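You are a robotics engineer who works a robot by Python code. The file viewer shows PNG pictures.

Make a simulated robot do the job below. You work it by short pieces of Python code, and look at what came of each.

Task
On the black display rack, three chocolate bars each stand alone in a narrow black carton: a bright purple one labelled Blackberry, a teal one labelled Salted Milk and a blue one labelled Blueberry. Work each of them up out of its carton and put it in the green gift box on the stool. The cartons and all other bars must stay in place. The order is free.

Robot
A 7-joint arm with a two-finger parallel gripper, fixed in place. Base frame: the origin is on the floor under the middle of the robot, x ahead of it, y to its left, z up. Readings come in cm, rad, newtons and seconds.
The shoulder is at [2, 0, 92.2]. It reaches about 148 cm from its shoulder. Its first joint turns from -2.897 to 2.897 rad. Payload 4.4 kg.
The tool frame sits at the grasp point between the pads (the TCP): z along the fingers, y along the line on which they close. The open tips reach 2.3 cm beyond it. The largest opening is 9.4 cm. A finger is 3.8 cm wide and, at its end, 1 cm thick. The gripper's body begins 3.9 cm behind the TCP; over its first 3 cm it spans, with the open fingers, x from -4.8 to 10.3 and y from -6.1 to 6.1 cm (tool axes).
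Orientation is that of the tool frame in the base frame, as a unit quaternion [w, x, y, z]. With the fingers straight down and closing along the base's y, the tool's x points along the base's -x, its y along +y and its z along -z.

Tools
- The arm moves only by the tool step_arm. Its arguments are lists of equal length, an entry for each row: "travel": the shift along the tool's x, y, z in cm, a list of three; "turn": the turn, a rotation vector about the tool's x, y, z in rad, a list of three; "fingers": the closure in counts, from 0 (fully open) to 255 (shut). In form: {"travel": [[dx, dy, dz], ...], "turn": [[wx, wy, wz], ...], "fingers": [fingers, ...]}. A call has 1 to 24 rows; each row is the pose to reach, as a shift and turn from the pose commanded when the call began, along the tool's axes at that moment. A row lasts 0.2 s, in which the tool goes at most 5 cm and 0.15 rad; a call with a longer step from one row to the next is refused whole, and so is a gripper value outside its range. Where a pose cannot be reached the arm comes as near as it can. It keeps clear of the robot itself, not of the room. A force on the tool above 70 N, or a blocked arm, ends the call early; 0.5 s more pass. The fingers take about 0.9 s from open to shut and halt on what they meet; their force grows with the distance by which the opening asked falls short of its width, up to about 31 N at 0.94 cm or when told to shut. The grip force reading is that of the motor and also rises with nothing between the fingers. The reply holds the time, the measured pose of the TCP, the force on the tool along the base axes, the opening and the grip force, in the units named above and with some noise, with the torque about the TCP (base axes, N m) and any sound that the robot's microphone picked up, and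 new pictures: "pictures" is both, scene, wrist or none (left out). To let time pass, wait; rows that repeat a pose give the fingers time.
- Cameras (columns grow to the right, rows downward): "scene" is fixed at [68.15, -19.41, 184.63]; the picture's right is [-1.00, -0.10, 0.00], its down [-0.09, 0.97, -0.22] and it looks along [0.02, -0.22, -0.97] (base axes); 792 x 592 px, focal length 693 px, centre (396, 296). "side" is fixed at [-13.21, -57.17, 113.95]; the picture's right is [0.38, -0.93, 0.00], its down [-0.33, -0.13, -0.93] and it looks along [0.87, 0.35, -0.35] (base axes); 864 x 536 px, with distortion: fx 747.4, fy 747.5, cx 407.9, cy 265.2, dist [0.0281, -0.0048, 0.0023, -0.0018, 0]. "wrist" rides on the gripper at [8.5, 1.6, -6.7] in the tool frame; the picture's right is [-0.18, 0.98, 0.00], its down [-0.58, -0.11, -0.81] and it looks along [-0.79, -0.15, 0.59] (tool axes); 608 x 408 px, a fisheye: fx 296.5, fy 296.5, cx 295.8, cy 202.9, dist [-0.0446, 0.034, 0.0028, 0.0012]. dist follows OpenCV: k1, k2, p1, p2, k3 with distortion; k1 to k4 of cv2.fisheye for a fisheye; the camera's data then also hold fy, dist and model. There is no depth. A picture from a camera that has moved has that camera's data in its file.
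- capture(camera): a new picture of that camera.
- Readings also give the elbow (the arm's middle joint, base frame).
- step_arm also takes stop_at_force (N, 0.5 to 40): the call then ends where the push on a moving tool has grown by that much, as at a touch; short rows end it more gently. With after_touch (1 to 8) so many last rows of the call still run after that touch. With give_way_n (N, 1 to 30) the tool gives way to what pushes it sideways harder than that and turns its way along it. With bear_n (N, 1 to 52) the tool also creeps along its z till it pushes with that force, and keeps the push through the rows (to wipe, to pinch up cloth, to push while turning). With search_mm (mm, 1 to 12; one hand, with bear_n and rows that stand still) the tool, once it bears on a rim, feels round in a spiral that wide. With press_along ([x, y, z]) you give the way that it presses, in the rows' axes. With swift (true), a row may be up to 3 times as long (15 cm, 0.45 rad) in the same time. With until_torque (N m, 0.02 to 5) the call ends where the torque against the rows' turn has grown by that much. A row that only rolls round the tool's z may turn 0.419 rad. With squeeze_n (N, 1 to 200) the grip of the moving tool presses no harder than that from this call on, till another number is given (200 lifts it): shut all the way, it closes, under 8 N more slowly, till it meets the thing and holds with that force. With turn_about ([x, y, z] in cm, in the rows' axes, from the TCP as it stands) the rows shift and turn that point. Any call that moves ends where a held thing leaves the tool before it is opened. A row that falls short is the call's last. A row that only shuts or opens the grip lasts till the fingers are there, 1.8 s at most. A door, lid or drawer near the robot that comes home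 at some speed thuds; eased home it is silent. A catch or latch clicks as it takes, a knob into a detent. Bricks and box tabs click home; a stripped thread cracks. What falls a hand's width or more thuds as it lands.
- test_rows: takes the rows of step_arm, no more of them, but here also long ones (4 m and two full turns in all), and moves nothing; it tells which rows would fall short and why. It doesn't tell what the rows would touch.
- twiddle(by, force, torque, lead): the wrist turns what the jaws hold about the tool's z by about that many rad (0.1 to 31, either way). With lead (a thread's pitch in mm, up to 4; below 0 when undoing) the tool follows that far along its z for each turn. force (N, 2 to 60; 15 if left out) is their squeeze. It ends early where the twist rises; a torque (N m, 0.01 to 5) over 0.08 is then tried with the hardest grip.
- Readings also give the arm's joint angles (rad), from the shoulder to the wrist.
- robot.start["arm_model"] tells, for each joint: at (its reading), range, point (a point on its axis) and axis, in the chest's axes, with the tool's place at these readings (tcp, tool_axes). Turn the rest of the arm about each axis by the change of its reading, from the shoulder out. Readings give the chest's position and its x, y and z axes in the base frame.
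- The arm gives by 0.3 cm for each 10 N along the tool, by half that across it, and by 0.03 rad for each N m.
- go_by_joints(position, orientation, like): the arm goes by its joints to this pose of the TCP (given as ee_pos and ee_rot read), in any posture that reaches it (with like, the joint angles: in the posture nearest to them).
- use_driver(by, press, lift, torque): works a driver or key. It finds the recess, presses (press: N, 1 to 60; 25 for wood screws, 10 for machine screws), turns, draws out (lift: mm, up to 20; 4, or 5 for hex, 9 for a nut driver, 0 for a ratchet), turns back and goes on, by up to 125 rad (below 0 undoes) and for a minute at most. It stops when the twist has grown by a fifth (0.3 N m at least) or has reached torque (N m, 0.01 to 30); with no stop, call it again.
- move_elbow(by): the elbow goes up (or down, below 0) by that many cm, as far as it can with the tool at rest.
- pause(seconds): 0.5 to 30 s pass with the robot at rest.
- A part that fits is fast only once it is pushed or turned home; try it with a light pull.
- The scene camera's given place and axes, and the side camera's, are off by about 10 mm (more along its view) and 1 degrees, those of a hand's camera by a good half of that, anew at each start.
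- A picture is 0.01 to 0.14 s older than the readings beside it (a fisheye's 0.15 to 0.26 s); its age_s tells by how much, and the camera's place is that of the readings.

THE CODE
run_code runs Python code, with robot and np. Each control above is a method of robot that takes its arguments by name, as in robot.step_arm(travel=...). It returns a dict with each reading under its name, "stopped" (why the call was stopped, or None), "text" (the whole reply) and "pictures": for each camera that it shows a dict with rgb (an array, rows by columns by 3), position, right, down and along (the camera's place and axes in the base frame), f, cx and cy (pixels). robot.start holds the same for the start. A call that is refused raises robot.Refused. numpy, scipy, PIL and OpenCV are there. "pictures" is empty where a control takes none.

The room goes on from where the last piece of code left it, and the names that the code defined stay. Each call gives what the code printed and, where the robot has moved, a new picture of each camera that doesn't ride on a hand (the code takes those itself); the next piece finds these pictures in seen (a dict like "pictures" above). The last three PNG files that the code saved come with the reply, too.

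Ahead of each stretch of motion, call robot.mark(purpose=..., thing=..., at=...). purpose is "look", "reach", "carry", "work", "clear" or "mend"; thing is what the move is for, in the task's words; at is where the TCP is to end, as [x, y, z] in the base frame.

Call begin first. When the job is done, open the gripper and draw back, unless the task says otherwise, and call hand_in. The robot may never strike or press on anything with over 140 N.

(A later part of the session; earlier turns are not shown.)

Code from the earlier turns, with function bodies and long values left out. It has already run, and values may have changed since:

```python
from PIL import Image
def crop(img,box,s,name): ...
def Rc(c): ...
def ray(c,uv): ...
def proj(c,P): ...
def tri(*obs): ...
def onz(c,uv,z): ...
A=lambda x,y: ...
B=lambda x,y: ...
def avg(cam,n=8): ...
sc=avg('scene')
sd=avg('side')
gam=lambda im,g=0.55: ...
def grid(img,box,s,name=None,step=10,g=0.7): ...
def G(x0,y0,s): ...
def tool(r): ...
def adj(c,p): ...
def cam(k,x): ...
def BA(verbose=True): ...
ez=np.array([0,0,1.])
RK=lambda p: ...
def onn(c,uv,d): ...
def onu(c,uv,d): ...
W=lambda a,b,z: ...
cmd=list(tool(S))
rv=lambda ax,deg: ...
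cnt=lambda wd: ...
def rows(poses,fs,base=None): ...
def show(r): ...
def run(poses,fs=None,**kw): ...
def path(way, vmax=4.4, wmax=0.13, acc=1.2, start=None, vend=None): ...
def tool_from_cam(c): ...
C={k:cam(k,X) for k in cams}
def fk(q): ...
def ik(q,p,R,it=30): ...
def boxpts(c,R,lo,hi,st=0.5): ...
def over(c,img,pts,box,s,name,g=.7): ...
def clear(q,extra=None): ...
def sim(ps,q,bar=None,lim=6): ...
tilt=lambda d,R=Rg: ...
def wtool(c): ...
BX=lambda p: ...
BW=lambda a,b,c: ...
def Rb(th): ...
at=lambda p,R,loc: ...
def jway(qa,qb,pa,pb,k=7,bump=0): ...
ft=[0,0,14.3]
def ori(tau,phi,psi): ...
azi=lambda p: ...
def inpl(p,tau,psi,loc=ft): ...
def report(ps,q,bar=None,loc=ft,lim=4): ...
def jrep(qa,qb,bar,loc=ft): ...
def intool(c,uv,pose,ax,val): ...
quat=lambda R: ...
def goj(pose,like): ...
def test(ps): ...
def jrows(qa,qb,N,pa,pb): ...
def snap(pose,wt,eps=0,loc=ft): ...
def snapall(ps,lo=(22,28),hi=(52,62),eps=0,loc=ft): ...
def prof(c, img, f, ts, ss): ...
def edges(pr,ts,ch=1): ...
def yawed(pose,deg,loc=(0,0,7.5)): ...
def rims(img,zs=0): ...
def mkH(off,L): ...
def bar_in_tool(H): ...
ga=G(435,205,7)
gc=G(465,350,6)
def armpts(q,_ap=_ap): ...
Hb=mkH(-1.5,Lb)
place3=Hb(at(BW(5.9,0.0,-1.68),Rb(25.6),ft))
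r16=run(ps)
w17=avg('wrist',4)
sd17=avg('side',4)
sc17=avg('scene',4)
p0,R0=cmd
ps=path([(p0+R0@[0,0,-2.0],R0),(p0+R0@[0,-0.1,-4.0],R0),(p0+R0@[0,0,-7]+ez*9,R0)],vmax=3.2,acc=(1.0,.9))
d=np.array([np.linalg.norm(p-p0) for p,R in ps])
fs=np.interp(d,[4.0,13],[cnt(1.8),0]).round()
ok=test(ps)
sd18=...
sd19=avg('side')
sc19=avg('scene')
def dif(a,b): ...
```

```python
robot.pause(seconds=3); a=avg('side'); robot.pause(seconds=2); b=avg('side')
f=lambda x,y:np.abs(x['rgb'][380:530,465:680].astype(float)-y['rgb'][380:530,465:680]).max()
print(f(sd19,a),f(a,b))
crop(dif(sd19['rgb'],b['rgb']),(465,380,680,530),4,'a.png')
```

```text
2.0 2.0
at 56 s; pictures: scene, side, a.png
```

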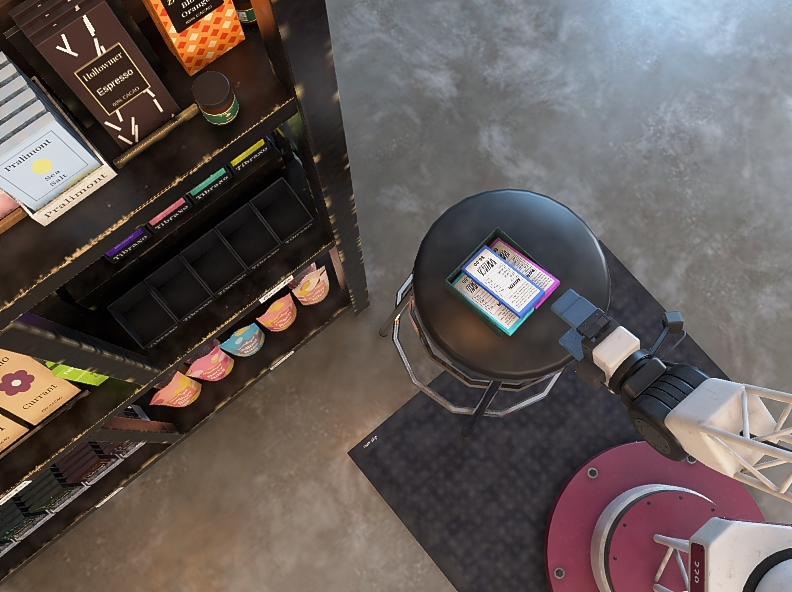

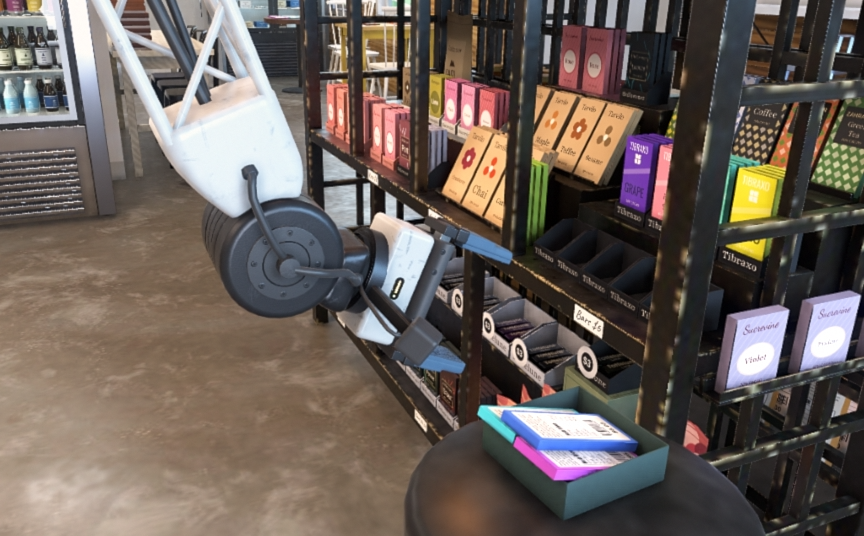

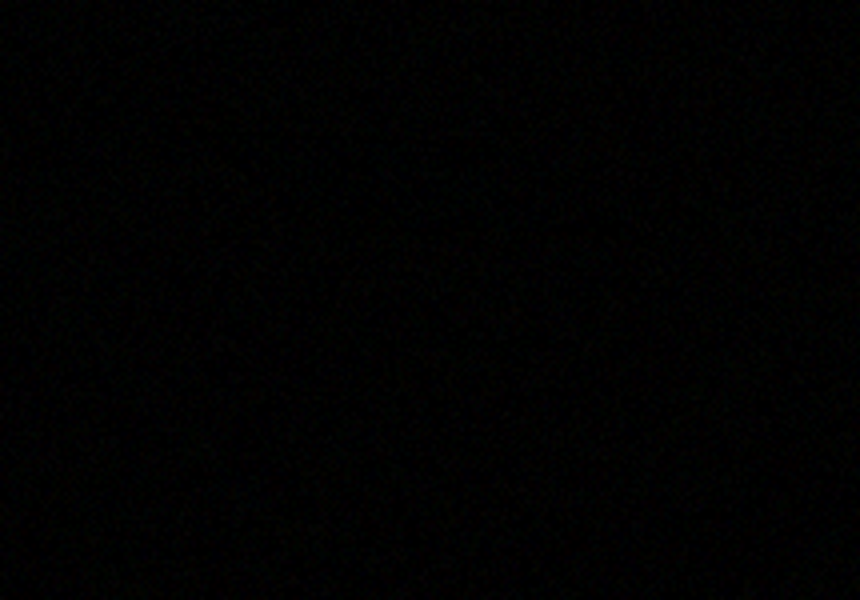

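Request:
hand_in()

```text
Handed in.
```

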